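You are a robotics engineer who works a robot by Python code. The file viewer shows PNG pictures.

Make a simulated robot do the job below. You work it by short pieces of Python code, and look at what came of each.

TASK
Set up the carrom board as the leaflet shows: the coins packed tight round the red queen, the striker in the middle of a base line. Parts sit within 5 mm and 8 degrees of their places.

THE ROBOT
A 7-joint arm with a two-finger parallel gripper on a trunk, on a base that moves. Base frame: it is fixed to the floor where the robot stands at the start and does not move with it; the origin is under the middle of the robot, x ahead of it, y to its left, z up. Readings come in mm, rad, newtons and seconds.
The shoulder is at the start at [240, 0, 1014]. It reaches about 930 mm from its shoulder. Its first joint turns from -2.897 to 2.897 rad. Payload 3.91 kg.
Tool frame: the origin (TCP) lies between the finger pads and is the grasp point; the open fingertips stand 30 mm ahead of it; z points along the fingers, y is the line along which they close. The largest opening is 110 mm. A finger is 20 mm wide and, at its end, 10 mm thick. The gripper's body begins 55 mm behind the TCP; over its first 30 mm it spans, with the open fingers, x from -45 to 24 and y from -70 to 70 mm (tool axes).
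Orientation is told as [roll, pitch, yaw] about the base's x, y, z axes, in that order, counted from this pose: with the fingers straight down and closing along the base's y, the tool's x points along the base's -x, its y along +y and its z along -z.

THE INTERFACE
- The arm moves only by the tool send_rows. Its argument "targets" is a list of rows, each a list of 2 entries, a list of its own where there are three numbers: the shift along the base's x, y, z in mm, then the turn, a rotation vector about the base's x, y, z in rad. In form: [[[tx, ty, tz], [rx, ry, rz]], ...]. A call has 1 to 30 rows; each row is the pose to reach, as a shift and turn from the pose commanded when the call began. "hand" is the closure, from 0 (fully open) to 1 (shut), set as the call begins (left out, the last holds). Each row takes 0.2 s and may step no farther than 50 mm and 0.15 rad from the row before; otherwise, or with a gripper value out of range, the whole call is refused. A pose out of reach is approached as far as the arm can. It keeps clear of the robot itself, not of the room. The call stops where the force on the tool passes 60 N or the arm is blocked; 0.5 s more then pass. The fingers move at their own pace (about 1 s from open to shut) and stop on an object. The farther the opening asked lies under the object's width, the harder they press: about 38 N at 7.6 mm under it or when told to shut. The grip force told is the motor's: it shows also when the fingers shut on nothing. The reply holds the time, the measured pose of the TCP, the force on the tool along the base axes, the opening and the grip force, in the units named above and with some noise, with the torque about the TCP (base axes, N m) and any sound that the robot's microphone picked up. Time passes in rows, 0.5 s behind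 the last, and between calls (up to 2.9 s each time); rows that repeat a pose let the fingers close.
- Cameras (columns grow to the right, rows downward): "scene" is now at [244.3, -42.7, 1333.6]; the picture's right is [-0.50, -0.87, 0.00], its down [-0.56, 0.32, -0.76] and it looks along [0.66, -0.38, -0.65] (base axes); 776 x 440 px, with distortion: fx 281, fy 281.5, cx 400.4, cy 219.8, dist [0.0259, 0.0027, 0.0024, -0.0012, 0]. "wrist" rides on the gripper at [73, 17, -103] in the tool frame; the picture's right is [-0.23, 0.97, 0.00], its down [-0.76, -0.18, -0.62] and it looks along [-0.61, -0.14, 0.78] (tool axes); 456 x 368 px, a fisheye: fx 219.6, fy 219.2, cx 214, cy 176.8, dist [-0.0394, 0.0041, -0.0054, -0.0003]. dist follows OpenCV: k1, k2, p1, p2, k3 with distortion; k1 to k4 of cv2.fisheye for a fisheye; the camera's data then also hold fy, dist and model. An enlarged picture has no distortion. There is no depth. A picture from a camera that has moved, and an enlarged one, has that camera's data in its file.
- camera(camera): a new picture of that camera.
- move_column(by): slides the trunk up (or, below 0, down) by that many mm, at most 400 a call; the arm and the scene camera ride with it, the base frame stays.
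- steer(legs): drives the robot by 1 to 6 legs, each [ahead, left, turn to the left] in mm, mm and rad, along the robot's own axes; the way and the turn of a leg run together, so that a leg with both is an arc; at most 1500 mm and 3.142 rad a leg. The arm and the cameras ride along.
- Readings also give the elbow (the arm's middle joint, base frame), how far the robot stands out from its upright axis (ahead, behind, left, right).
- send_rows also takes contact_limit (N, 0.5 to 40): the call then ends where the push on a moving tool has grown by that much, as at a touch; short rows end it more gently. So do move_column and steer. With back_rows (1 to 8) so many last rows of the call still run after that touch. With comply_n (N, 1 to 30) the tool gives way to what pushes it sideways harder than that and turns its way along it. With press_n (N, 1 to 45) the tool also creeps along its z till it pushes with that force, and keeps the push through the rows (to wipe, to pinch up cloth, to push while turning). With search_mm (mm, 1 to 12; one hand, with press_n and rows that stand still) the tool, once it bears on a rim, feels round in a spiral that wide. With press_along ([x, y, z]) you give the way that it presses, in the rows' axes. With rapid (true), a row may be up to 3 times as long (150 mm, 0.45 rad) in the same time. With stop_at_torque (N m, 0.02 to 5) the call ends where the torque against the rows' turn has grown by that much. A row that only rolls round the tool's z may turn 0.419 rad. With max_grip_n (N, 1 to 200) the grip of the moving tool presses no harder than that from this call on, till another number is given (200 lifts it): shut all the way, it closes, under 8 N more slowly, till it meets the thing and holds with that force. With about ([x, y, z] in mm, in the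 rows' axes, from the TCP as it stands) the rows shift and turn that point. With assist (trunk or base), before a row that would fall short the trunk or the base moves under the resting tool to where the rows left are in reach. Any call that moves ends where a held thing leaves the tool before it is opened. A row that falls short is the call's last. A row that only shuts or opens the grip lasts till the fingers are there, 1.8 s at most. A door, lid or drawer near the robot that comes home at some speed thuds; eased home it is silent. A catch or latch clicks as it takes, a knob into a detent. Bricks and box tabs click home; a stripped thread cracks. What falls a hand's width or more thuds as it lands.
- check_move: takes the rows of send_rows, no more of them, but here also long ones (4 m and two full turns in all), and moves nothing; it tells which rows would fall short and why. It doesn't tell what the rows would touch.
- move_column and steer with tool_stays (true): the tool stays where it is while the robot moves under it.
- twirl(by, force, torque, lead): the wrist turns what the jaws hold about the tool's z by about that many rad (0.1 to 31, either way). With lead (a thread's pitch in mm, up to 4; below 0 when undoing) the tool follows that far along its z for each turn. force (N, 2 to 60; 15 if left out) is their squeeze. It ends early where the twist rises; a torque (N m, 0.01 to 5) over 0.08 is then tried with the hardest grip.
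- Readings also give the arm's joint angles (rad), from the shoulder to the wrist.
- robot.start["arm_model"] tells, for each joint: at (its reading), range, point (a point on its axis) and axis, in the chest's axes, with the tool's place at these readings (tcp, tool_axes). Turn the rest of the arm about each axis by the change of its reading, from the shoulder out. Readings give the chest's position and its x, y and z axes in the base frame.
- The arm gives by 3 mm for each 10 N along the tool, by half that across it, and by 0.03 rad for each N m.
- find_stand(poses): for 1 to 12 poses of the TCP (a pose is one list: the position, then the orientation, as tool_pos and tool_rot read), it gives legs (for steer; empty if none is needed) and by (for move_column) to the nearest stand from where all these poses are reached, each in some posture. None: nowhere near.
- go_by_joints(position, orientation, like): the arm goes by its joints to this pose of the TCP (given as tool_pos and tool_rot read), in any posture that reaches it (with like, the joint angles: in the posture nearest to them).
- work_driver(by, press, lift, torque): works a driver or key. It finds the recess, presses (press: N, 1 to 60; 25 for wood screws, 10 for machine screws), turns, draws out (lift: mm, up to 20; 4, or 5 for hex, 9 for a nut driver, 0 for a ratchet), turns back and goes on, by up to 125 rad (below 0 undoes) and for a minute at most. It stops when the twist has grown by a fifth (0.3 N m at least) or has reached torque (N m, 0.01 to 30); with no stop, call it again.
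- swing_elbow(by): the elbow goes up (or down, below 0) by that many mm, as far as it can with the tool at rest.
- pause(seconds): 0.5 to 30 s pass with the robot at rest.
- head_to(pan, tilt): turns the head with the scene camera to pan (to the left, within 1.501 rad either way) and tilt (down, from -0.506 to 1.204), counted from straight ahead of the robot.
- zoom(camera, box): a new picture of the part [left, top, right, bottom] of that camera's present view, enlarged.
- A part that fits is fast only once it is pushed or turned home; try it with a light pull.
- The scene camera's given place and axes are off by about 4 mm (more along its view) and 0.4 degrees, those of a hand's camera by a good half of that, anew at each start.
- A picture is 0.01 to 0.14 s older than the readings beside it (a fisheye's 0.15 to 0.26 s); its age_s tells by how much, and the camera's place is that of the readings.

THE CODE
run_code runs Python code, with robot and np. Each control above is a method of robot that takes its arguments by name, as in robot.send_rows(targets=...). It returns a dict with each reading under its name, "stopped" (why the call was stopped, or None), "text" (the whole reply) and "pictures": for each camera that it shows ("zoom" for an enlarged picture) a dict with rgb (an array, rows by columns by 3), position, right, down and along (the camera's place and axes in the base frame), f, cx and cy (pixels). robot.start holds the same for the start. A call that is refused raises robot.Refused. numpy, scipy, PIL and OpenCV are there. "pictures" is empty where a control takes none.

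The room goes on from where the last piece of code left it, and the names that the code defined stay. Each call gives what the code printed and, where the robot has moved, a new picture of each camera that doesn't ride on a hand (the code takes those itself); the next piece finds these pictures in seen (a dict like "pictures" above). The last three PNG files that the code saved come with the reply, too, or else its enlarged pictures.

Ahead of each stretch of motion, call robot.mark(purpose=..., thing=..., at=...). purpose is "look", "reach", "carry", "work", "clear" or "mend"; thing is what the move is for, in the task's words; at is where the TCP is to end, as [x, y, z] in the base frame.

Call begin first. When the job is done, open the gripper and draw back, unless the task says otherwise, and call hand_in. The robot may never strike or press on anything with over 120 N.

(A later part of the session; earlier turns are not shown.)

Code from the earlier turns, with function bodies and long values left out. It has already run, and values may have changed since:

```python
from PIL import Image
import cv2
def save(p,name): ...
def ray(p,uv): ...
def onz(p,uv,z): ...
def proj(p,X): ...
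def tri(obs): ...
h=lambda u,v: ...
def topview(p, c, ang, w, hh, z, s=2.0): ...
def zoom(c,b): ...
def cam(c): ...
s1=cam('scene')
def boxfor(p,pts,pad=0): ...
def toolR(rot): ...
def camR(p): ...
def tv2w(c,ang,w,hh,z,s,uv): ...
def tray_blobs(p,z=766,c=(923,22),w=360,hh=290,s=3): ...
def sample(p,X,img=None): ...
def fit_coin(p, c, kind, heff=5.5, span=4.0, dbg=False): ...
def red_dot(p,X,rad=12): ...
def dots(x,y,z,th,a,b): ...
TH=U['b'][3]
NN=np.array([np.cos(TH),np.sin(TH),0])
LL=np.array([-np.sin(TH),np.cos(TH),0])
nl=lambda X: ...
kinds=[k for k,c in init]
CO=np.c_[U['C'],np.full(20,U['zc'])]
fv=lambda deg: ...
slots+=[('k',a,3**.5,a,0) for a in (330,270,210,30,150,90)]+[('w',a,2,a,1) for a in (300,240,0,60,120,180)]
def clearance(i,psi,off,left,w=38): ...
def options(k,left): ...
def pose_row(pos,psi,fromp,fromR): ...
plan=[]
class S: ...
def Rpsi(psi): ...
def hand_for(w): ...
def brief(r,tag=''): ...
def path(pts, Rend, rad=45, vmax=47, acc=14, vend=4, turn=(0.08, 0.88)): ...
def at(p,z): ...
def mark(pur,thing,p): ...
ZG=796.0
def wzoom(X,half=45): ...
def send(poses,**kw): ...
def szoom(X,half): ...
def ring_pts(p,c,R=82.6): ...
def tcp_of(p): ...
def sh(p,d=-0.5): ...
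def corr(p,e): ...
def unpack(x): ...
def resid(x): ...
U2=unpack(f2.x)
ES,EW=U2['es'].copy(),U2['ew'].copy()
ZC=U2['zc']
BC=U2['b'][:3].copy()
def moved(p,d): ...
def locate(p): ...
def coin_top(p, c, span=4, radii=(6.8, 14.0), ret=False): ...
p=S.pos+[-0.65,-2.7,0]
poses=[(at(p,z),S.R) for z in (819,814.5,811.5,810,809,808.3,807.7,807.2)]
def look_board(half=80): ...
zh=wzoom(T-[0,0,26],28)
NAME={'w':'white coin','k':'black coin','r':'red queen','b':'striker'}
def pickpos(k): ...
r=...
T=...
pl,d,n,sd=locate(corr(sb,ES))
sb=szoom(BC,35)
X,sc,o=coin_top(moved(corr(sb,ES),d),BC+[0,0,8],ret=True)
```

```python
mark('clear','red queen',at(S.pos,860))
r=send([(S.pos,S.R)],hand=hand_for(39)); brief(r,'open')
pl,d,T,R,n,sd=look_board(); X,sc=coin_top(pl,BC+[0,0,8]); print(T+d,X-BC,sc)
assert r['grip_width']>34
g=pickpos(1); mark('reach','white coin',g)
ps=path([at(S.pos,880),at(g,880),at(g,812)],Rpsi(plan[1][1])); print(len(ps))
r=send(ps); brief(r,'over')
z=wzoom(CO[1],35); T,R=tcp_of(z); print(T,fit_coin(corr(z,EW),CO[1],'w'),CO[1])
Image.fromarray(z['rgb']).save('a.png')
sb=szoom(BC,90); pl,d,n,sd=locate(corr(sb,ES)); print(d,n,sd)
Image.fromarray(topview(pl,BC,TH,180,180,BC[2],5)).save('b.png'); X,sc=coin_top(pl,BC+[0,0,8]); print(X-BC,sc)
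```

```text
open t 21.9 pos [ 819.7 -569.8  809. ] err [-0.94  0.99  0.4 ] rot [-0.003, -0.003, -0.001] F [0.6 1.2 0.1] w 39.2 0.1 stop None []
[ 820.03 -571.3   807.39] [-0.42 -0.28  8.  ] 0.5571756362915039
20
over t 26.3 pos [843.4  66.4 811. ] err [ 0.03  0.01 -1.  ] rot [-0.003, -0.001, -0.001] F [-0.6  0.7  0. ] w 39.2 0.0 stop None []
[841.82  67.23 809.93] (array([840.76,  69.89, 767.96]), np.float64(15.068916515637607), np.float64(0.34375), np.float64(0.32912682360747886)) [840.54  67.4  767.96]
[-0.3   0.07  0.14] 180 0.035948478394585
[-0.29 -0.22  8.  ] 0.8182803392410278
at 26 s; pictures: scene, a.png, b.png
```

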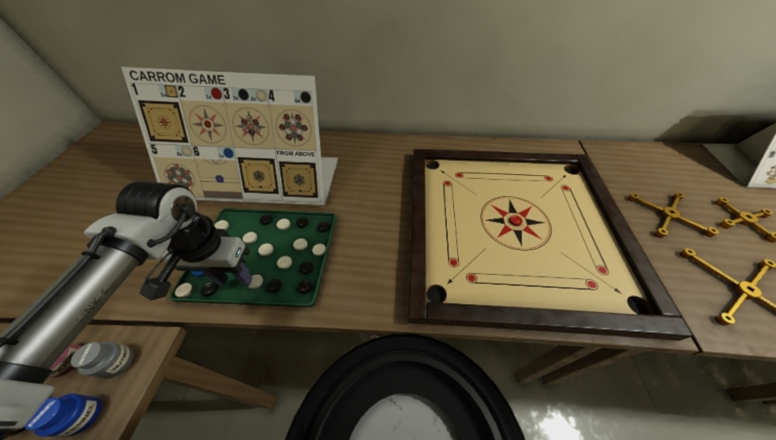

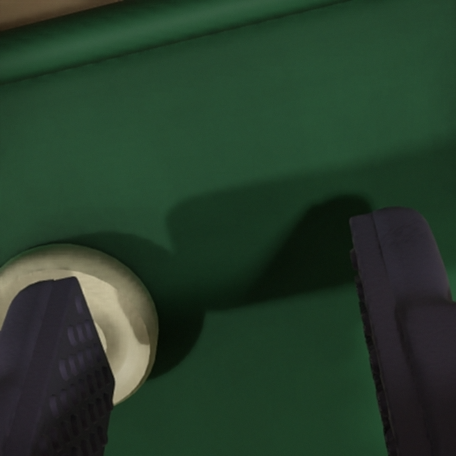

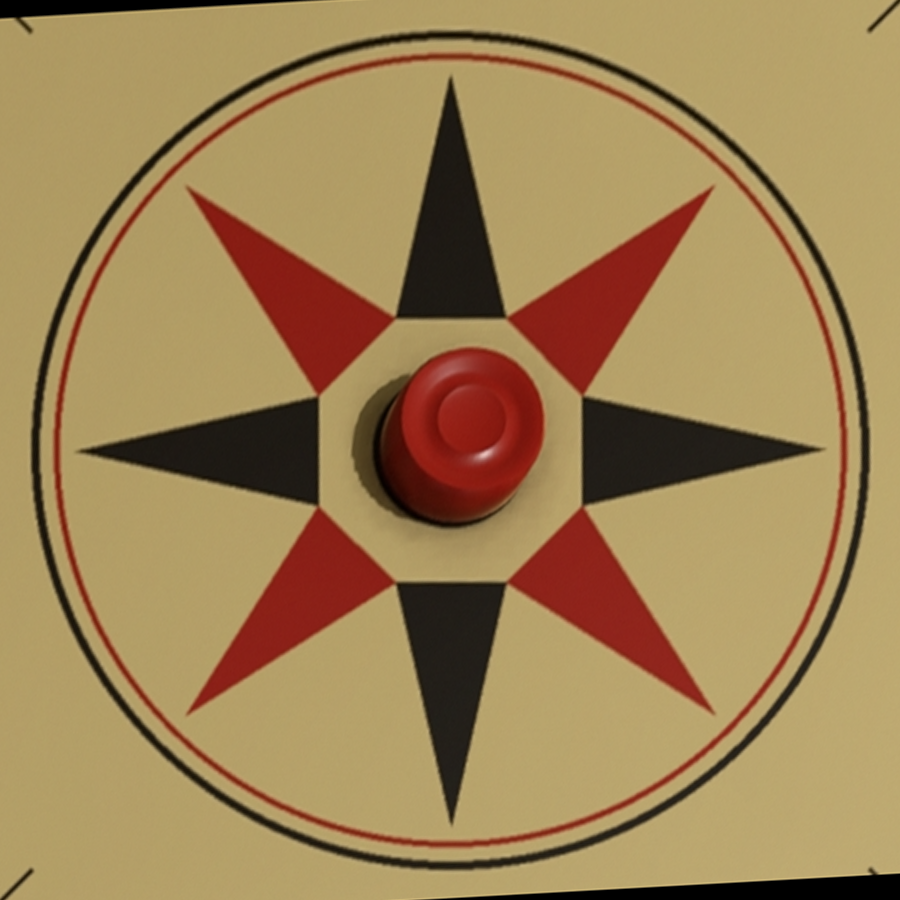

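```python
print({k:v for k,v in z.items() if k!='rgb'})
z2=wzoom(CO[1],35); print({k:v for k,v in z2.items() if k!='rgb'})
T,R=tcp_of(z2); print(T,fit_coin(corr(z2,EW),CO[1],'w'),CO[1])
w=cam('wrist')
Image.fromarray(z2['rgb']).save('a.png'); Image.fromarray(w['rgb']).resize((912,736),Image.LANCZOS).save('b.png')
sb=szoom(CO[1],60); Image.fromarray(np.clip(sb['rgb']*1.4,0,255).astype(np.uint8)).save('c.png'); print(r['text']); print(sb['position'],sb['along'].tolist(),s1['along'].tolist())
```

```text
{'position': array([778.5, 108.4, 913. ]), 'right': array([ 0.54,  0.84, -0.  ]), 'down': array([ 0.66, -0.42,  0.62]), 'along': array([ 0.52, -0.34, -0.78]), 'f': 988.5, 'cx': 231.5, 'cy': 455.5, 'age_s': 0.21}
{'position': array([778.5, 108.4, 913. ]), 'right': array([ 0.54,  0.84, -0.  ]), 'down': array([ 0.66, -0.42,  0.62]), 'along': array([ 0.52, -0.34, -0.78]), 'f': 988.5, 'cx': 231.5, 'cy': 455.5, 'age_s': 0.21}
[841.82  67.23 809.93] (array([839.47,  68.69, 767.96]), np.float64(14.237986456859158), np.float64(0.3125), np.float64(0.28842332231632756)) [840.54  67.4  767.96]
t: 26.3
tool_pos: [843.4, 66.4, 811.0]
tool_rot: [-0.003, -0.001, -0.342]
contact_force: [-0.6, 0.7, 0.0]
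wrist_torque: [-0.01, -0.02, 0.0]
grip_width: 39.2
finger_force: 0.0
joint angles: [-1.977, 1.557, 1.573, 2.054, -1.56, -1.574, -0.084]
elbow: [500.1, 184.8, 1014.3]
joints allow a turn about the tool's z of: [2.967, -2.793]
trunk travel left (down, up): [-531.0, 151.0]
robot x, y, heading: [259.2, -94.3, -0.346]
stands out: [537.0, 340.0, 418.0, 340.0]
chest position: [391.3, -142.9, 1020.8]
chest axes: [[0.9396, -0.3423, 0.0001], [0.3423, 0.9396, 0.0], [-0.0001, 0.0, 1.0]]
head pan, tilt: [0.052, 0.901]
[ 492.9 -175.5 1324. ] [0.5941, -0.1821, -0.7835] [0.594, -0.1822, -0.7835]
at 26 s; pictures: a.png, b.png, c.png
```

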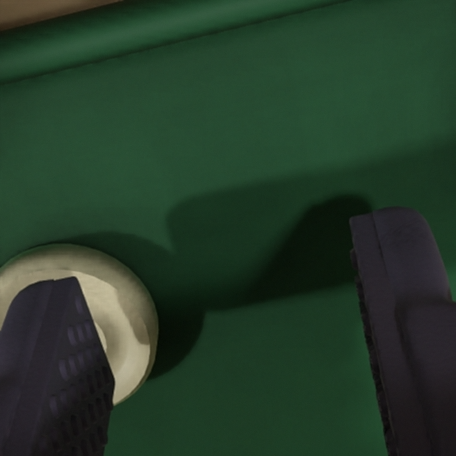

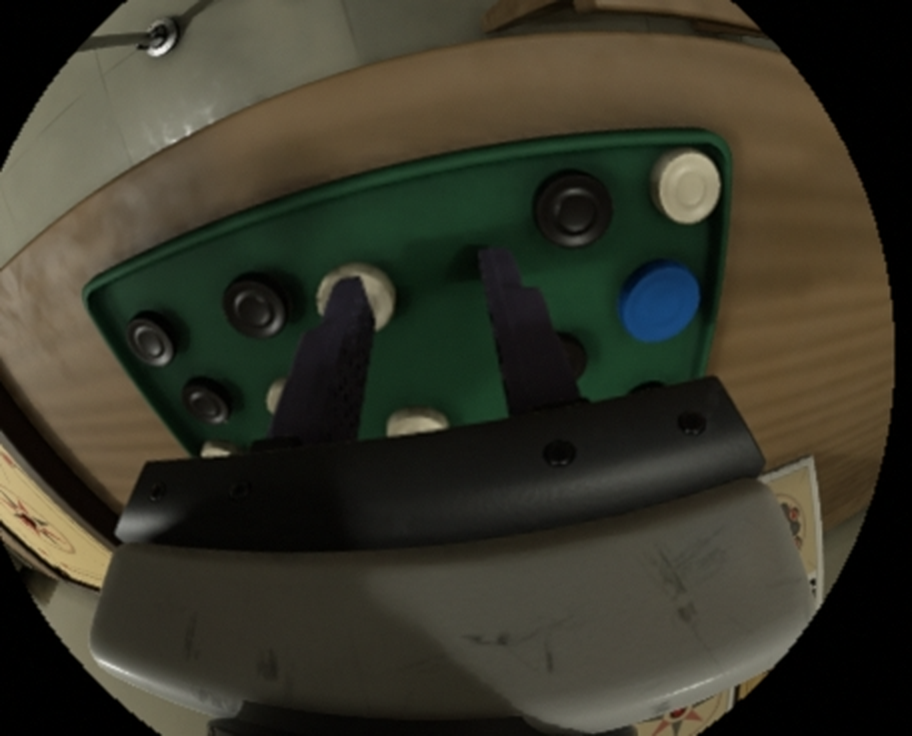

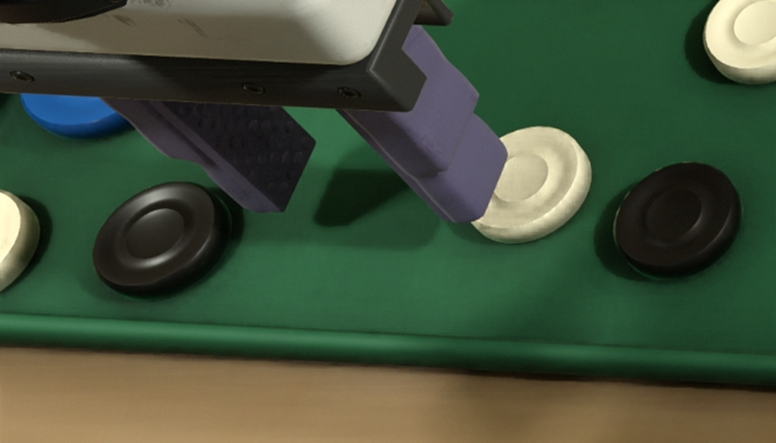

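```python
zt=zoom('scene',[160,205,345,310]); pt=corr(zt,ES)
for p in (pt,corr(w,EW)):
    print()
    for b in tray_blobs(p,z=ZC):
        i=np.argmin(np.linalg.norm(CO-b[1],axis=1)); f_=fit_coin(p,b[1],b[0])
        print(i,b[0],nl(b[1]-CO[i]),None if f_ is None else (nl(f_[0]-CO[i]),np.round(f_[1:],2)))
g=CO[1]-27*LL+8*NN+[0,0,4]
X,sc,o=coin_top(corr(sb,ES),g,span=8,ret=True); print(X,nl(X-CO[1]),sc)
Image.fromarray(o).save('b.png')
Image.fromarray(topview(pt,860*NN+330*LL,TH,340,280,772,3)).save('a.png')
```

```text
0 w [1.31 1.94 0.  ] (array([ 0.65, -0.06,  0.  ]), array([15.19,  0.71,  0.15]))
1 w [  9.29 -32.46   0.  ] (array([  8.88, -29.5 ,   0.  ]), array([15.12,  0.65,  0.08]))
2 w [ 1.38 -0.19  0.  ] (array([ 0.49, -0.3 ,  0.  ]), array([15.07,  0.85,  0.14]))
3 w [1.45 0.16 0.  ] (array([ 0.48, -0.2 ,  0.  ]), array([15.17,  0.93,  0.11]))
4 w [1.64 0.53 0.  ] (array([ 0.17, -0.42,  0.  ]), array([15.09,  0.59,  0.15]))
5 w [ 1.39 -0.26  0.  ] (array([ 0.3 , -0.32,  0.  ]), array([15.16,  0.84,  0.11]))
6 w [1.19 0.21 0.  ] (array([ 0.42, -0.19,  0.  ]), array([15.23,  0.84,  0.11]))
7 w [4.27 0.03 0.  ] (array([ 0.32, -0.32,  0.  ]), array([15.45,  0.59,  0.1 ]))
8 w [ 1.07 -0.01  0.  ] (array([ 0.35, -0.29,  0.  ]), array([15.22,  0.92,  0.1 ]))
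9 k [-0.31 -1.87  0.  ] (array([ 0.55, -0.04,  0.  ]), array([14.87,  0.82,  0.2 ]))
10 k [0.26 0.16 0.  ] (array([ 0.4 , -0.24,  0.  ]), array([14.78,  1.  ,  0.19]))
11 k [0.09 0.49 0.  ] (array([ 0.33, -0.12,  0.  ]), array([14.7 ,  0.92,  0.21]))
12 k [-0.    0.28  0.  ] (array([ 0.27, -0.27,  0.  ]), array([14.82,  0.95,  0.17]))
15 k [ 0.16 -1.59  0.  ] (array([ 0.24, -0.3 ,  0.  ]), array([14.92,  0.86,  0.17]))
16 k [ 0.44 -0.27  0.  ] (array([ 0.33, -0.33,  0.  ]), array([14.87,  1.  ,  0.18]))
17 k [ 0.42 -0.21  0.  ] (array([ 0.25, -0.27,  0.  ]), array([14.97,  1.  ,  0.15]))

0 w [-0.37  0.88  0.  ] (array([-0.78, -0.22,  0.  ]), array([14.89,  0.65,  0.2 ]))
9 k [-2.67 -0.28  0.  ] (array([-0.79, -0.38,  0.  ]), array([14.57,  0.97,  0.25]))
10 k [-3.59 -0.19  0.  ] (array([-1.55,  0.27,  0.  ]), array([14.77,  0.84,  0.25]))
19 b [ 0.06 -0.13  0.  ] (array([-1.52, -1.23,  0.  ]), array([19.32,  0.33,  0.19]))
[839.02  36.53 771.96] [  8.9 -29.6   4. ] 0.5705455541610718
at 26 s; pictures: b.png, a.png
```

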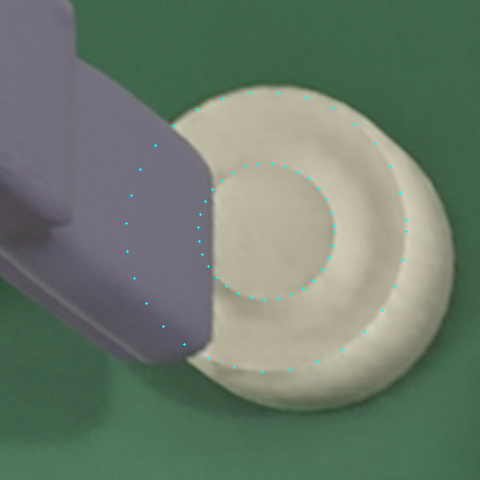

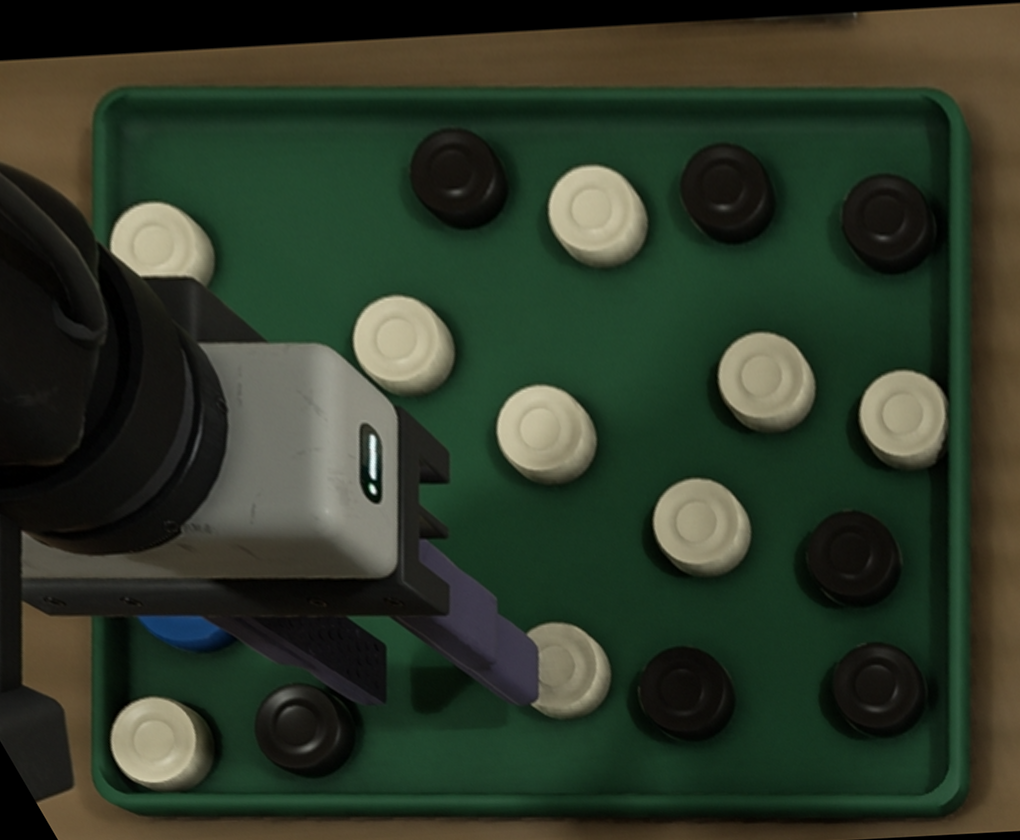

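```python
CO[1,:2]=X[:2]-0.3*NN[:2]+0.25*LL[:2]
TH=U2['b'][3]; NN=np.array([np.cos(TH),np.sin(TH),0]); LL=np.array([-np.sin(TH),np.cos(TH),0])
RIM=(736.2,964.5,184.5,463.2)
LEFT=set(range(20))-{18}; PITCH=30.4; placed={0:BC+[-0.3,-0.2,0]}
print([(pp,round(clearance(1,pp,3,LEFT,39),1)) for pp in range(-90,91,10)])
pp=min(range(-90,91,10),key=lambda pp:-min(clearance(1,pp,3,LEFT,39),6)*20+abs(pp)); plan[1]=(1,pp,0,3,0); print(pp)
ZH=812; ZP=809.2; BIAS=np.array([0.6,0.5,0]); TOPZ=22.3
def fcen(psi): return -0.5*fv(psi)-0.75*fv(psi+90)   # middle of the fingertips, from the camera-derived TCP
def nominal(k): return BC+PITCH*slots[k][2]*fv(slots[k][1])
def target(k,gap=30.35):
    p=nominal(k).copy()
    for it in range(200):
        for q in placed.values():
            v=(p-q)*[1,1,0]; L=np.linalg.norm(v)
            if L<gap: p+=0.3*v/L*(gap-L)
    return p
def see_pick(k):
    i,pp,ps,off,cl=plan[k]
    z=wzoom(CO[i],42); T,R=tcp_of(z); pc=moved(corr(z,EW),np.array([0,0,0.6*(S.pos[2]-1.8-T[2])]))
    Image.fromarray(z['rgb']).save('pick.png')
    f_=fit_coin(pc,CO[i],kinds[i])
    assert f_ is not None and f_[2]>0.45 and abs(f_[1]-14.9)<0.6, f_
    sh_=(f_[0]+off*fv(pp)-T-fcen(pp))*[1,1,0]
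    print('pick',i,'shift',sh_,np.round(f_[1:],2)); assert np.linalg.norm(sh_)<4
    return sh_
def grip():
    r=send([(S.pos,S.R)],hand=1.0); brief(r,'grip'); return r
def down(p):
    a=S.pos.copy(); b=at(p,ZG)
    return send([(np.r_[(a+(b-a)*u)[:2],a[2]+(b[2]-a[2])*v],S.R) for u,v in ((.8,.35),(1,.8),(1,1))])
def carry(k):
    i,pp,ps,off,cl=plan[k]; kind,phi,rf,out,push=slots[k]
    S.tg=target(k); S.set=S.tg+(8.5 if push else 0)*fv(out)
    e=S.set+off*fv(ps)-fcen(ps)+BIAS; o=fv(out)
    mark('carry',NAME[kind],at(e,ZP))
    r=send(path([at(S.pos,875),at(e+11*o,875),at(e+11*o,ZP+9),at(e+4.5*o,ZP+3)],Rpsi(ps),vend=3,turn=(0.05,0.9))); brief(r,'hover')
    assert not r['stopped'] and 26<r['grip_width']<31
def see_place(k):
    i,pp,ps,off,cl=plan[k]
    pl,d,T,R,n,sd=look_board(); g=T+fcen(ps)-off*fv(ps)-[0,0,TOPZ]
    zh=wzoom(g,26); T2,_=tcp_of(zh); X,sc,o=coin_top(corr(zh,EW),g+T2-T,ret=True); X=X-T2+T
    sh_=at(S.set,BC[2]+8-0.3)-(X+d)
    print('place: ring',d,n,round(sd,2),'in hand',np.round([(X-g)@fv(ps),(X-g)@fv(ps+90)],2),round(sc,2),'shift(out,side,z)',np.round([sh_@fv(slots[k][3]),sh_@fv(slots[k][3]+90),sh_[2]],2))
    Image.fromarray(np.hstack([pl['rgb'],cv2.resize(o,(456,456))])).save('place.png')
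    S.ok=n>60 and sd<0.2 and sc>0.35 and np.linalg.norm(sh_+4.5*fv(slots[k][3])+[0,0,3])<3.5
    return sh_
g=pickpos(1); mark('reach','white coin',g)
r=send(path([at(g,ZH-3)],Rpsi(pp),turn=(0,1),vmax=6)); brief(r,'over')
sh_=see_pick(1); down(S.pos+sh_); r=grip()
assert 26<r['grip_width']<31 and r['finger_force']>5
carry(1); sh_=see_place(1)
```

```text
[(-90, np.float64(12.7)), (-80, np.float64(11.9)), (-70, np.float64(9.2)), (-60, np.float64(4.9)), (-50, np.float64(-0.1)), (-40, np.float64(-3.5)), (-30, np.float64(-3.8)), (-20, np.float64(-2.0)), (-10, np.float64(-1.4)), (0, np.float64(-2.1)), (10, np.float64(-1.4)), (20, np.float64(1.7)), (30, np.float64(6.2)), (40, np.float64(11.2)), (50, np.float64(15.1)), (60, np.float64(13.2)), (70, np.float64(12.1)), (80, np.float64(11.9)), (90, np.float64(12.7))]
30
over t 27.8 pos [840.5  38.2 809.5] err [-1.27  0.79  0.5 ] rot [0.001, -0.001, 0.524] F [-0.1  0.   0.5] w 39.2 0.0 stop None []
pick 1 shift [ 1.73 -2.59 -0.  ] [14.98  0.78  0.18]
grip t 30.1 pos [843.4  34.5 794.8] err [-0.1  -0.32 -1.2 ] rot [-0.001, -0.003, 0.52] F [-0.3 -0.2 -0.3] w 28.8 9.6 stop None []
hover t 34.6 pos [ 858.1 -583.9  810.8] err [ 0.59 -0.38 -1.4 ] rot [0.003, -0.004, 0.005] F [ 0.4  0.4 -0.9] w 28.8 10.0 stop None []
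place: ring [ 1.28 -0.84  0.29] 147 0.04 in hand [-0.6  0.2] 0.57 shift(out,side,z) [-4.04 -1.   -2.97]
at 35 s; pictures: scene, pick.png, place.png
```

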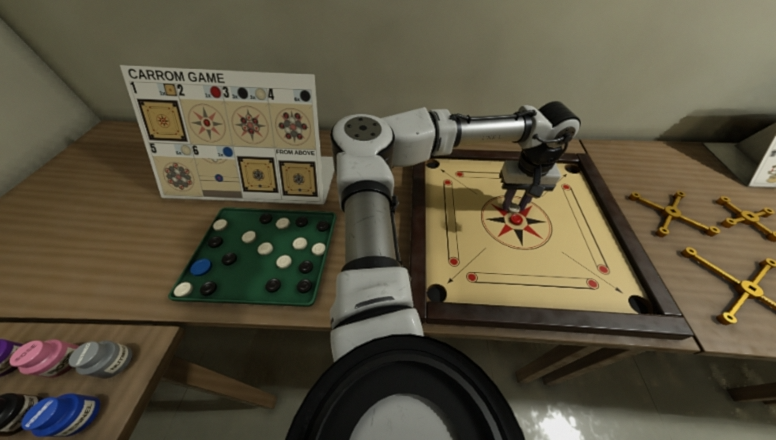

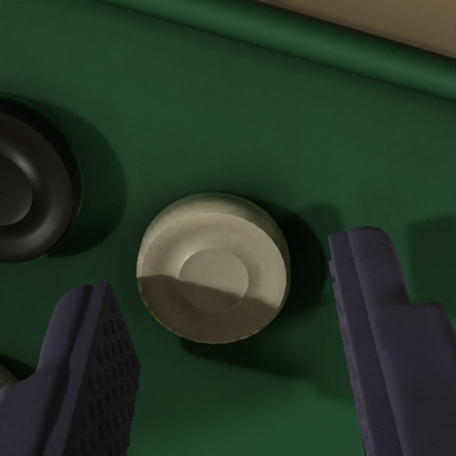

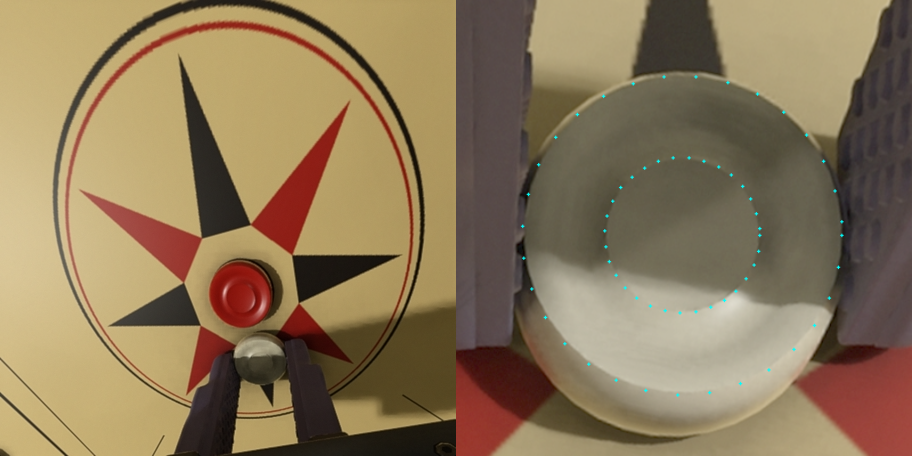

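```python
def set_down(k,sh_):
    a=S.pos.copy(); mark('carry',NAME[slots[k][0]],a+sh_)
    r=send([(a+sh_*np.array(u),S.R) for u in ((.5,.5,.4),(.9,.9,.8),(1,1,1))]); brief(r,'down')
    assert not r['stopped']
def release(k,w=39):
    mark('clear',NAME[slots[k][0]],at(S.pos,860))
    r=send([(S.pos,S.R)],hand=hand_for(w)); brief(r,'open'); assert r['grip_width']>w-4
    placed[k]=S.tg.copy(); LEFT.discard(plan[k][0])
def check_tray(i):
    p=corr(szoom(CO[i],60),ES); f_=fit_coin(p,CO[i],kinds[i])
    assert f_ is not None and f_[2]>0.45 and np.linalg.norm(f_[0]-CO[i])<2.5, ('coin not where it was',i,f_)
def reach(k):
    check_tray(plan[k][0]); g=pickpos(k); mark('reach',NAME[slots[k][0]],g)
    r=send(path([at(S.pos,875),at(g,875),at(g,ZH)],Rpsi(plan[k][1]),turn=(0.05,0.95))); brief(r,'over'); assert not r['stopped']
def survey(show=True):
    pl,d,n,sd=locate(corr(szoom(BC,88),ES)); im=topview(pl,BC,TH,180,180,BC[2]+8,5); im=np.clip(255*(im/255)**0.7,0,255).astype(np.uint8); out=[]; worst=0
    for k in placed:
        X,sc=coin_top(pl,at(placed[k],BC[2]+8),span=3); mv=np.linalg.norm((X-placed[k])[:2]); placed[k]=at(X,BC[2]); e=nl(placed[k]-nominal(k))
        out.append('%d:(%.1f,%.1f) mv%.1f s%.2f'%(k,e[0],e[1],mv,sc)); worst=max(worst,np.hypot(e[0],e[1]),9*(sc<0.4))
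        q=nl(X-BC); cv2.circle(im,(int(round(450-q[1]*5)),int(round(450-q[0]*5))),70,(0,255,255),1)
    print('survey',n,round(sd,2),' '.join(out)); Image.fromarray(im).save('survey.png'); return worst
set_down(1,sh_); release(1); reach(2); survey(); sh_=see_pick(2)
```

```text
down t 35.4 pos [ 852.  -581.8  810. ] err [-1.37  1.32  0.77] rot [0.001, -0.003, 0.004] F [ 0.6 -0.4  2.3] w 28.8 9.4 stop None []
open t 36.2 pos [ 852.1 -581.2  807.2] err [-1.27  1.92 -2.03] rot [0.001, -0.003, 0.004] F [-0.1 -0.3 -0.1] w 38.7 0.0 stop None []
over t 40.7 pos [912.2  89.6 811.5] err [-0.28  1.47 -0.5 ] rot [-0.005, -0.002, -0.346] F [-0.6  0.5 -0.1] w 38.7 0.1 stop None []
survey 180 0.05 0:(-0.2,-0.4) mv0.1 s0.79 1:(0.0,-0.3) mv0.3 s0.80
pick 13 shift [ 1.44 -1.01 -0.  ] [14.59  0.94  0.16]
at 41 s; pictures: scene, survey.png, pick.png
```

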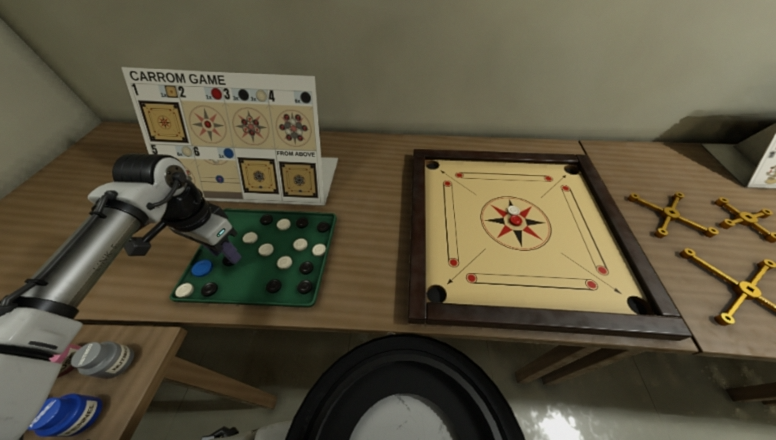

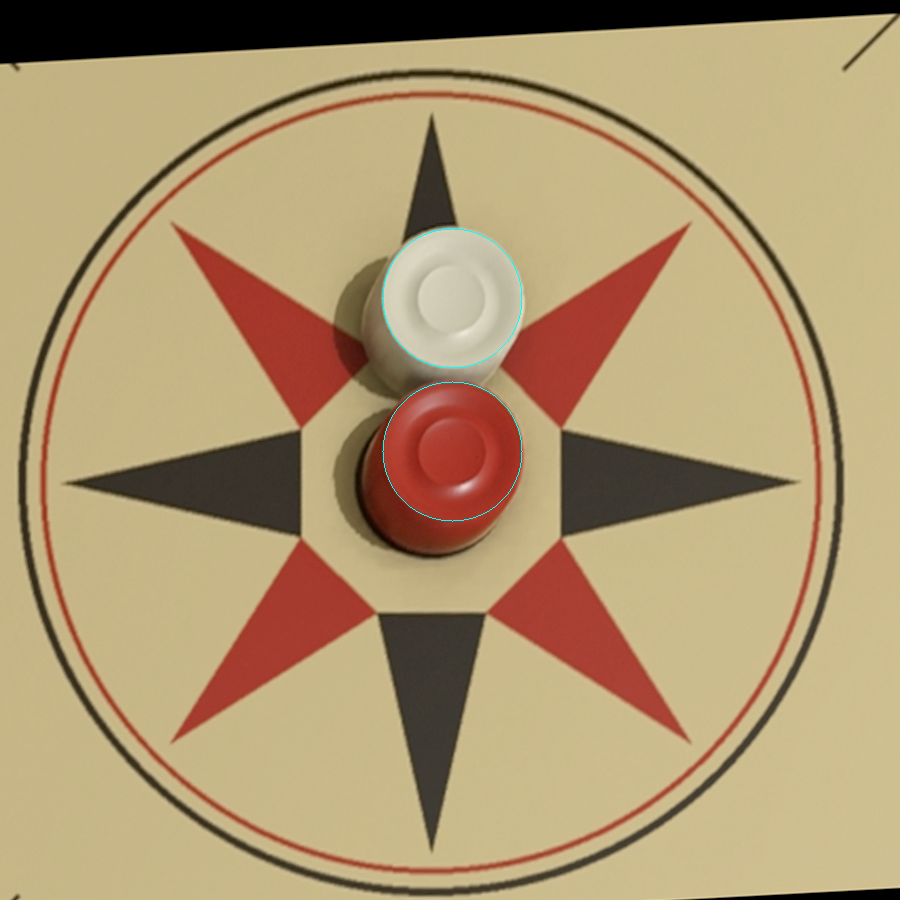

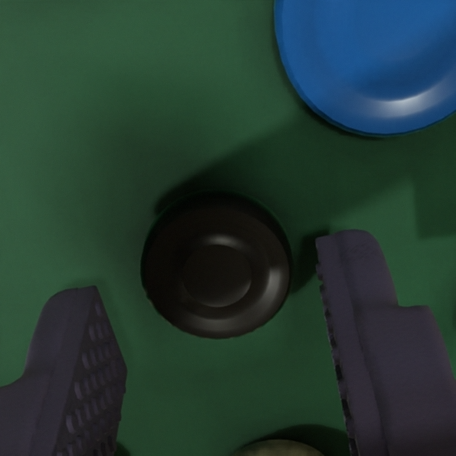

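```python
def pickpos(k):
    i,pp,ps,off,cl=plan[k]; return at(CO[i]+off*fv(pp)-fcen(pp)+[0.7,-1.5,0],ZG)
def take(k,sh_):
    down(S.pos+sh_); r=grip(); assert 26<r['grip_width']<31 and r['finger_force']>5
    carry(k); return see_place(k)
sh_=take(2,sh_); print(S.ok)
```

```text
grip t 43.0 pos [913.7  88.1 794.6] err [-0.22  0.98 -1.4 ] rot [-0.005, -0.002, -0.346] F [-0.1  0.3 -0.4] w 29.0 10.5 stop None []
hover t 47.9 pos [ 823.1 -610.2  811.9] err [-1.44 -0.9  -0.3 ] rot [0.002, 0.002, -1.572] F [-0.5  0.4 -0.4] w 28.8 10.1 stop None []
place: ring [ 0.96 -3.02 -0.54] 158 0.04 in hand [-0.9  0.1] 0.8 shift(out,side,z) [-5.91 -0.08 -2.77]
True
at 48 s; pictures: scene, place.png
```

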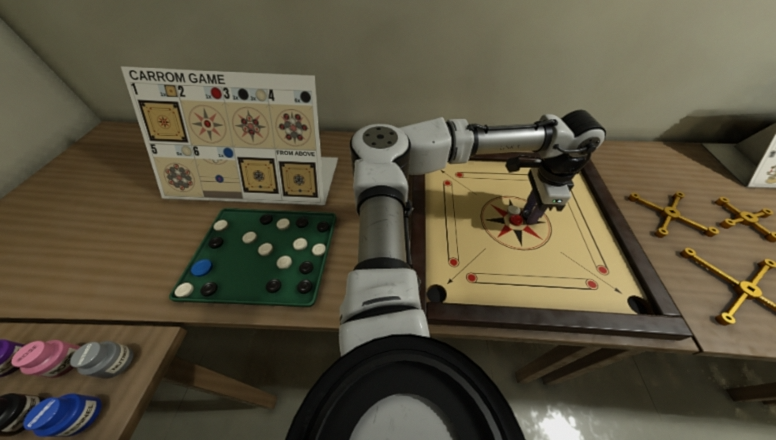

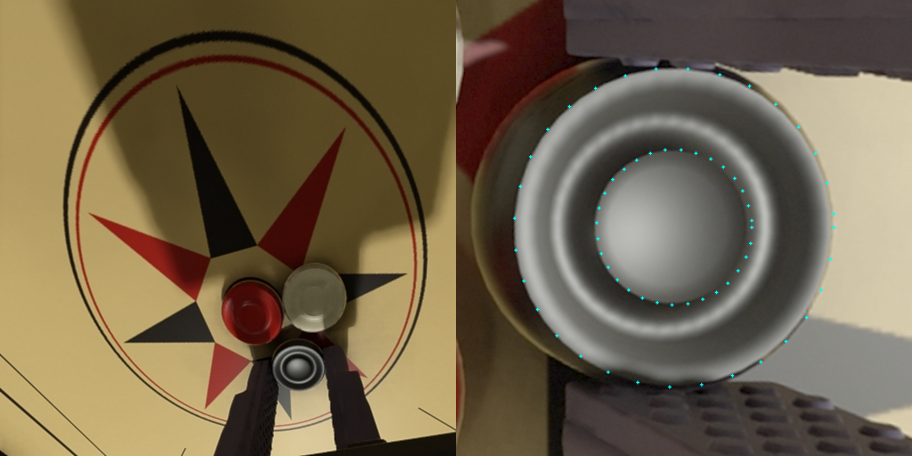

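```python
set_down(2,sh_); release(2); reach(3); survey(); sh_=see_pick(3)
```

```text
down t 48.7 pos [ 824.6 -604.1  810.5] err [-1.83 -0.39  1.07] rot [0.002, 0.0, -1.572] F [-0.4 -0.9  2.3] w 28.8 10.1 stop None []
open t 49.5 pos [ 824.5 -602.3  807.8] err [-1.93  1.41 -1.63] rot [0.002, 0.0, -1.572] F [-0.4 -0.3  0. ] w 39.3 0.0 stop None []
over t 53.2 pos [ 945.4 -114.8  811.1] err [-0.34  1.33 -0.9 ] rot [0.002, 0.0, -1.572] F [ 0.2 -1.3  0.8] w 39.3 0.1 stop None []
survey 180 0.03 0:(-0.2,-0.4) mv0.0 s0.73 1:(0.0,-0.3) mv0.0 s0.79 2:(-0.2,0.3) mv0.5 s0.79
pick 15 shift [ 0.63  2.25 -0.  ] [14.35  0.95  0.19]
at 53 s; pictures: scene, survey.png, pick.png
```

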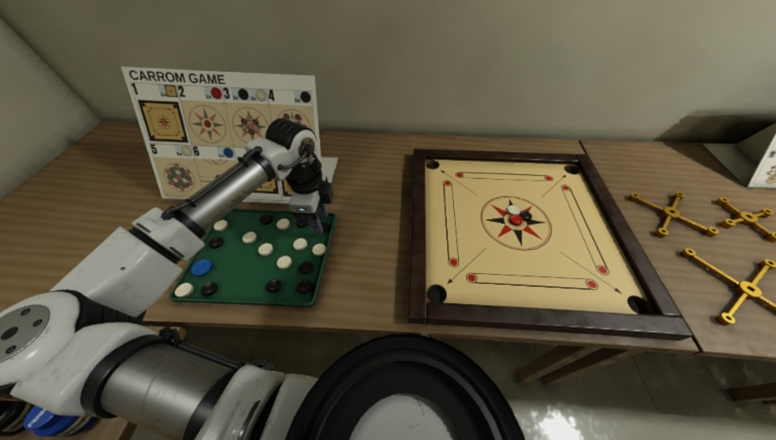

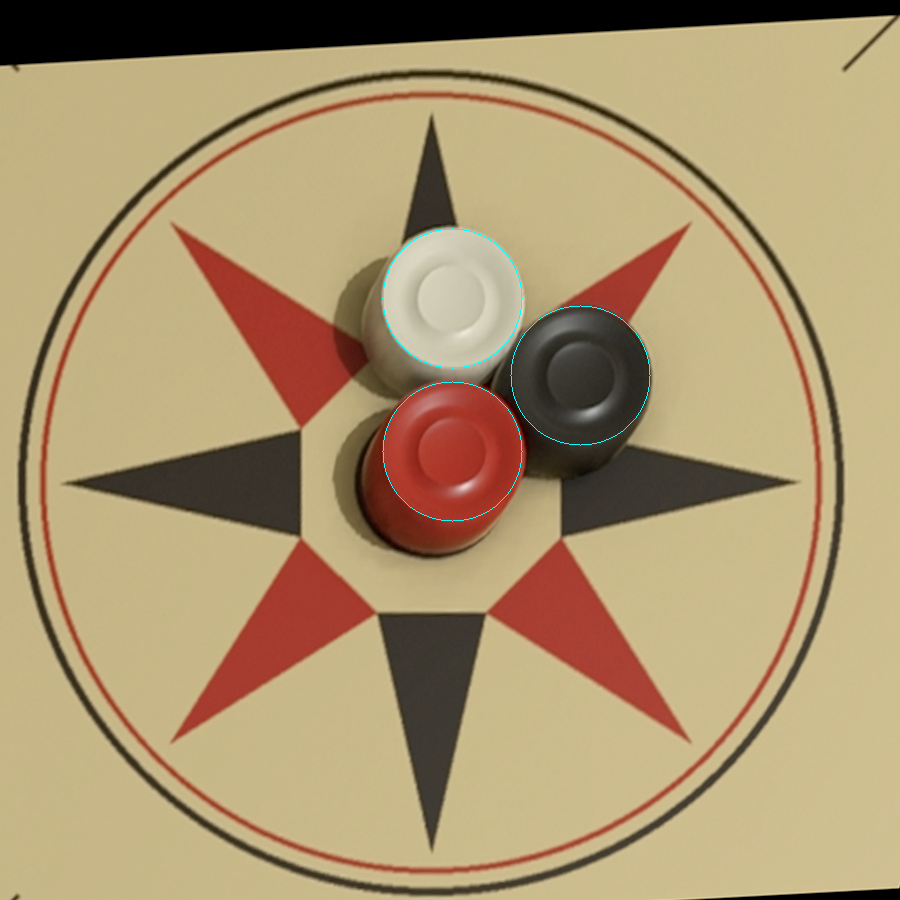

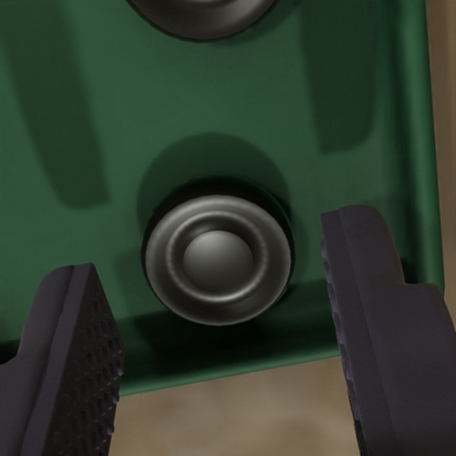

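```python
TOPZ=22.6
def see_pick(k):
    i,pp,ps,off,cl=plan[k]
    z=wzoom(CO[i],42); T,R=tcp_of(z); pc=moved(corr(z,EW),np.array([0,0,0.6*(S.pos[2]-1.5-T[2])]))
    Image.fromarray(z['rgb']).save('pick.png')
    f_=fit_coin(pc,CO[i],kinds[i])
    assert f_ is not None and f_[2]>0.45 and abs(f_[1]-(19.8 if i==19 else 14.8))<0.9, f_
    sh_=(f_[0]+off*fv(pp)-T-fcen(pp))*[1,1,0]
    print('pick',i,'shift',sh_,np.round(f_[1:],2)); assert np.linalg.norm(sh_)<4.5
    return sh_
def cycle(k,sh_):
    S.sh=take(k,sh_); assert S.ok
    set_down(k,S.sh); release(k); reach(k+1); worst=survey(); S.sh=see_pick(k+1); assert worst<2
    return S.sh
L2=LEFT-{15}
print([(pp,round(clearance(8,pp,-3,L2,39),1)) for pp in range(-90,91,10)])
pp=min(range(-90,91,10),key=lambda pp:-min(clearance(8,pp,-3,L2,39),5)*20+abs(pp)*.3); plan[4]=(8,pp,30,-3,0); print(pp)
sh_=cycle(3,sh_)
```

```text
[(-90, np.float64(4.1)), (-80, np.float64(3.4)), (-70, np.float64(3.5)), (-60, np.float64(4.6)), (-50, np.float64(2.7)), (-40, np.float64(1.0)), (-30, np.float64(2.2)), (-20, np.float64(2.5)), (-10, np.float64(-0.4)), (0, np.float64(-0.9)), (10, np.float64(-0.2)), (20, np.float64(-0.9)), (30, np.float64(-2.7)), (40, np.float64(-2.3)), (50, np.float64(1.1)), (60, np.float64(4.6)), (70, np.float64(3.5)), (80, np.float64(3.4)), (90, np.float64(4.1))]
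-60
grip t 55.4 pos [ 944.9 -112.7  795.1] err [-1.47  1.18 -0.9 ] rot [0.002, 0.0, -1.572] F [-0.8 -0.2  0.6] w 29.1 10.5 stop None []
hover t 58.9 pos [ 845.9 -545.   811.5] err [-1.32  0.32 -0.7 ] rot [0.002, 0.0, -1.572] F [ 0.2  0.3 -0.2] w 29.1 10.1 stop None []
place: ring [2.17 0.3  1.78] 112 0.05 in hand [0. 0.] 0.81 shift(out,side,z) [-4.75  0.45 -4.1 ]
down t 59.6 pos [ 843.9 -549.3  809.4] err [-1.31  0.35  1.3 ] rot [0.002, 0.0, -1.572] F [-1.   2.7  5. ] w 29.1 10.2 stop None []
open t 60.8 pos [ 843.9 -549.4  809.4] err [-1.31  0.25  1.3 ] rot [0.002, 0.0, -1.572] F [0.3 0.2 0.4] w 39.0 0.0 stop None []
over t 64.7 pos [980.2 -24.1 809.9] err [ 0.78  0.47 -2.1 ] rot [-0.005, -0.004, -1.048] F [ 0.  -0.1 -0.5] w 39.0 0.0 stop None []
survey 180 0.06 0:(-0.2,-0.5) mv0.1 s0.74 1:(0.0,-0.4) mv0.1 s0.80 2:(-0.1,0.2) mv0.1 s0.79 3:(-0.3,-1.5) mv1.5 s0.74
pick 8 shift [-0.89  1.86 -0.  ] [14.41  0.91  0.26]
at 65 s; pictures: scene, place.png, survey.png, pick.png
```

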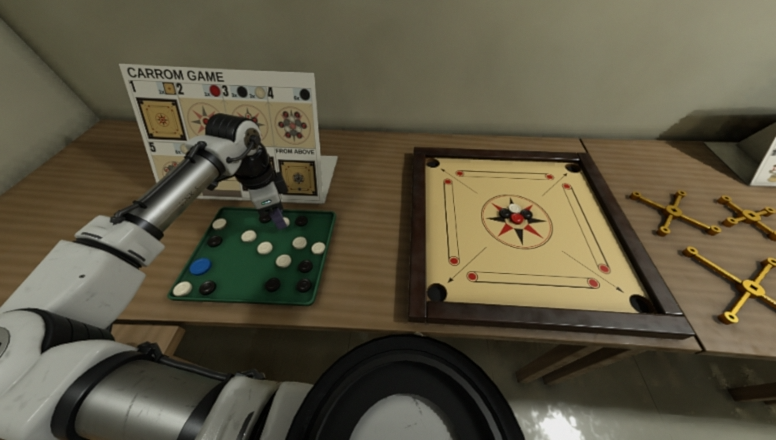

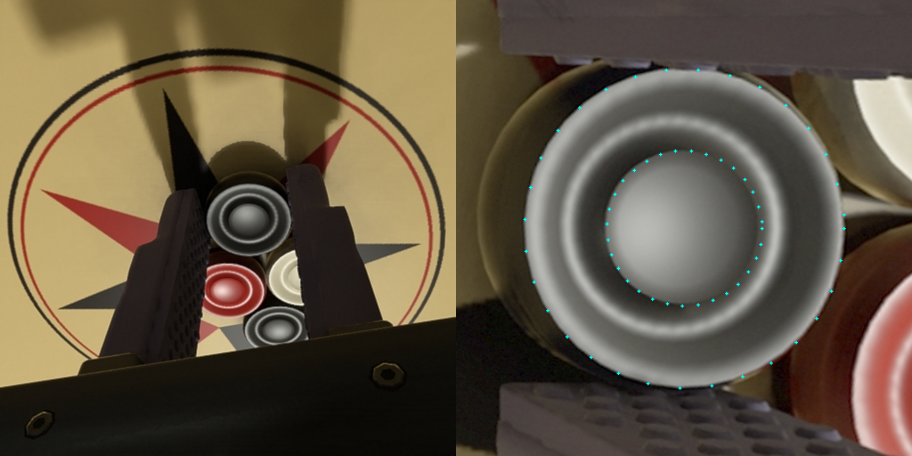

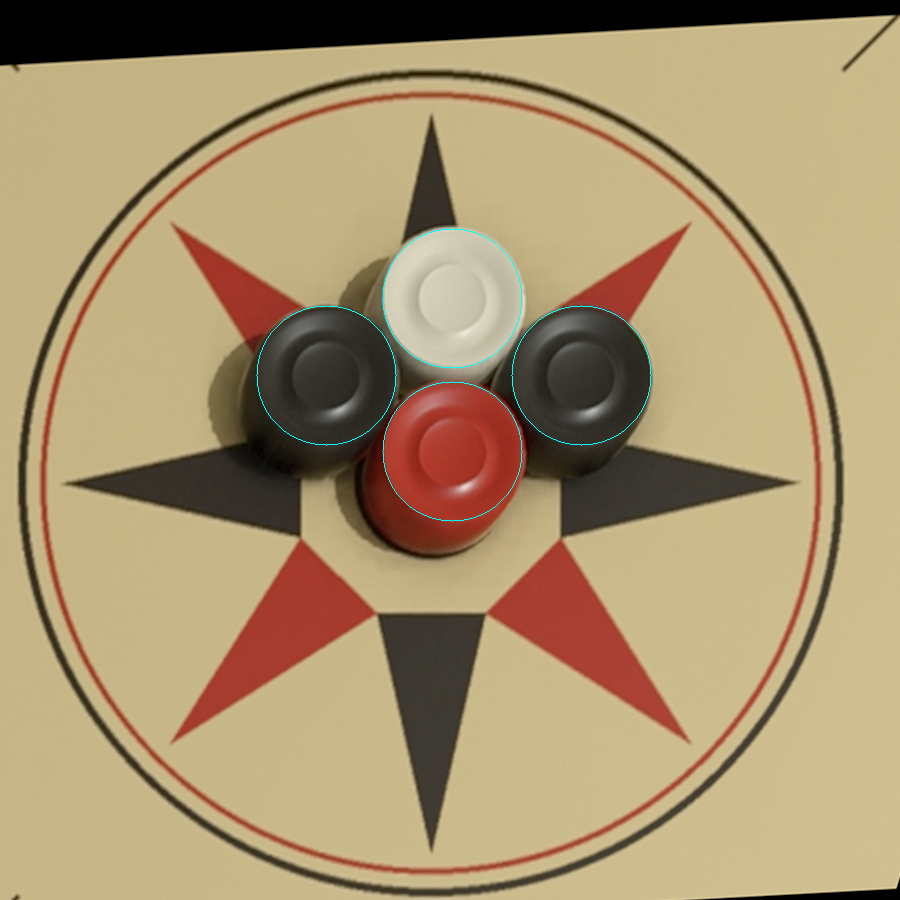

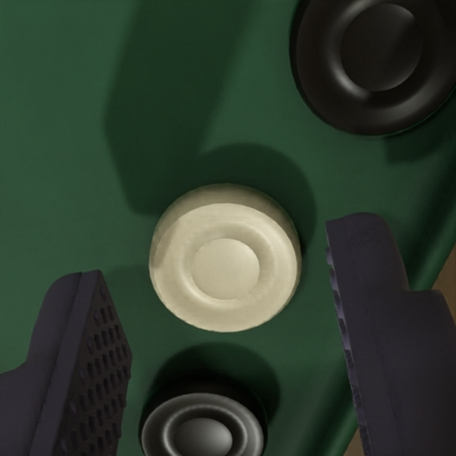

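```python
_path=path
def path(pts,Rend,ease=True,**kw):
    ps=_path(pts,Rend,**kw)
    if ease and len(ps)>1:
        a,b=ps[-2][0],ps[-1][0]; ps=ps[:-1]+[(b+(a-b)*0.06,ps[-1][1]),ps[-1]]
    return ps
_look=look_board
def look_board(half=80):
    o=_look(half)
    for it in range(4):
        o2=_look(half); dd=np.linalg.norm(o2[1]+o2[2]-o[1]-o[2]); o=o2
        if dd<0.3: break
        print('settling',round(dd,2))
    return o
def set_down(k,sh_):
    a=S.pos.copy(); sh_=sh_.copy(); sh_[2]=0.5*sh_[2]+0.5*(809.6-a[2]); mark('carry',NAME[slots[k][0]],a+sh_)
    r=send([(a+sh_*np.array(u),S.R) for u in ((.55,.55,.4),(.95,.95,.8),(1,1,1))]); brief(r,'down')
    assert not r['stopped']
def pickpos(k):
    i,pp,ps,off,cl=plan[k]; return at(CO[i]+off*fv(pp)-fcen(pp)+[0.5,-0.5,0],ZG)
sh_=see_pick(4)
sh_=cycle(4,sh_)
```

```text
pick 8 shift [-0.9   1.86 -0.  ] [14.41  0.92  0.26]
grip t 66.9 pos [978.  -22.8 794.2] err [-0.52 -0.09 -1.8 ] rot [-0.002, 0.0, -1.048] F [-0.4 -0.7  0.4] w 28.7 10.0 stop None []
hover t 71.0 pos [ 790.5 -592.4  811.1] err [-0.06 -0.39 -1.1 ] rot [-0.004, 0.0, 0.528] F [0.  0.4 0.3] w 28.6 10.7 stop None []
place: ring [-1.34 -2.34  1.04] 104 0.03 in hand [-0.27 -0.07] 0.61 shift(out,side,z) [-6.61 -1.03 -3.24]
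down t 71.7 pos [ 794.9 -590.8  810.2] err [-1.97 -1.02  0.92] rot [-0.004, 0.0, 0.528] F [-1.2 -0.5  1.8] w 28.6 10.3 stop None []
open t 72.5 pos [ 796.1 -590.9  809.6] err [-0.77 -1.12  0.32] rot [-0.004, 0.0, 0.528] F [0.  0.3 0.5] w 39.0 0.1 stop None []
over t 76.6 pos [867.3 -20.9 810.8] err [-0.78  0.74 -1.2 ] rot [0.001, -0.002, -0.696] F [ 0.7 -0.1 -0.3] w 39.0 0.1 stop None []
survey 180 0.03 0:(0.8,0.4) mv1.3 s0.74 1:(0.0,-0.4) mv0.0 s0.80 2:(0.2,0.2) mv0.3 s0.79 3:(0.5,-0.3) mv1.4 s0.73 4:(0.5,1.3) mv1.8 s0.78
pick 2 shift [-0.03  0.91 -0.  ] [14.92  0.91  0.14]
at 77 s; pictures: scene, place.png, survey.png, pick.png
```

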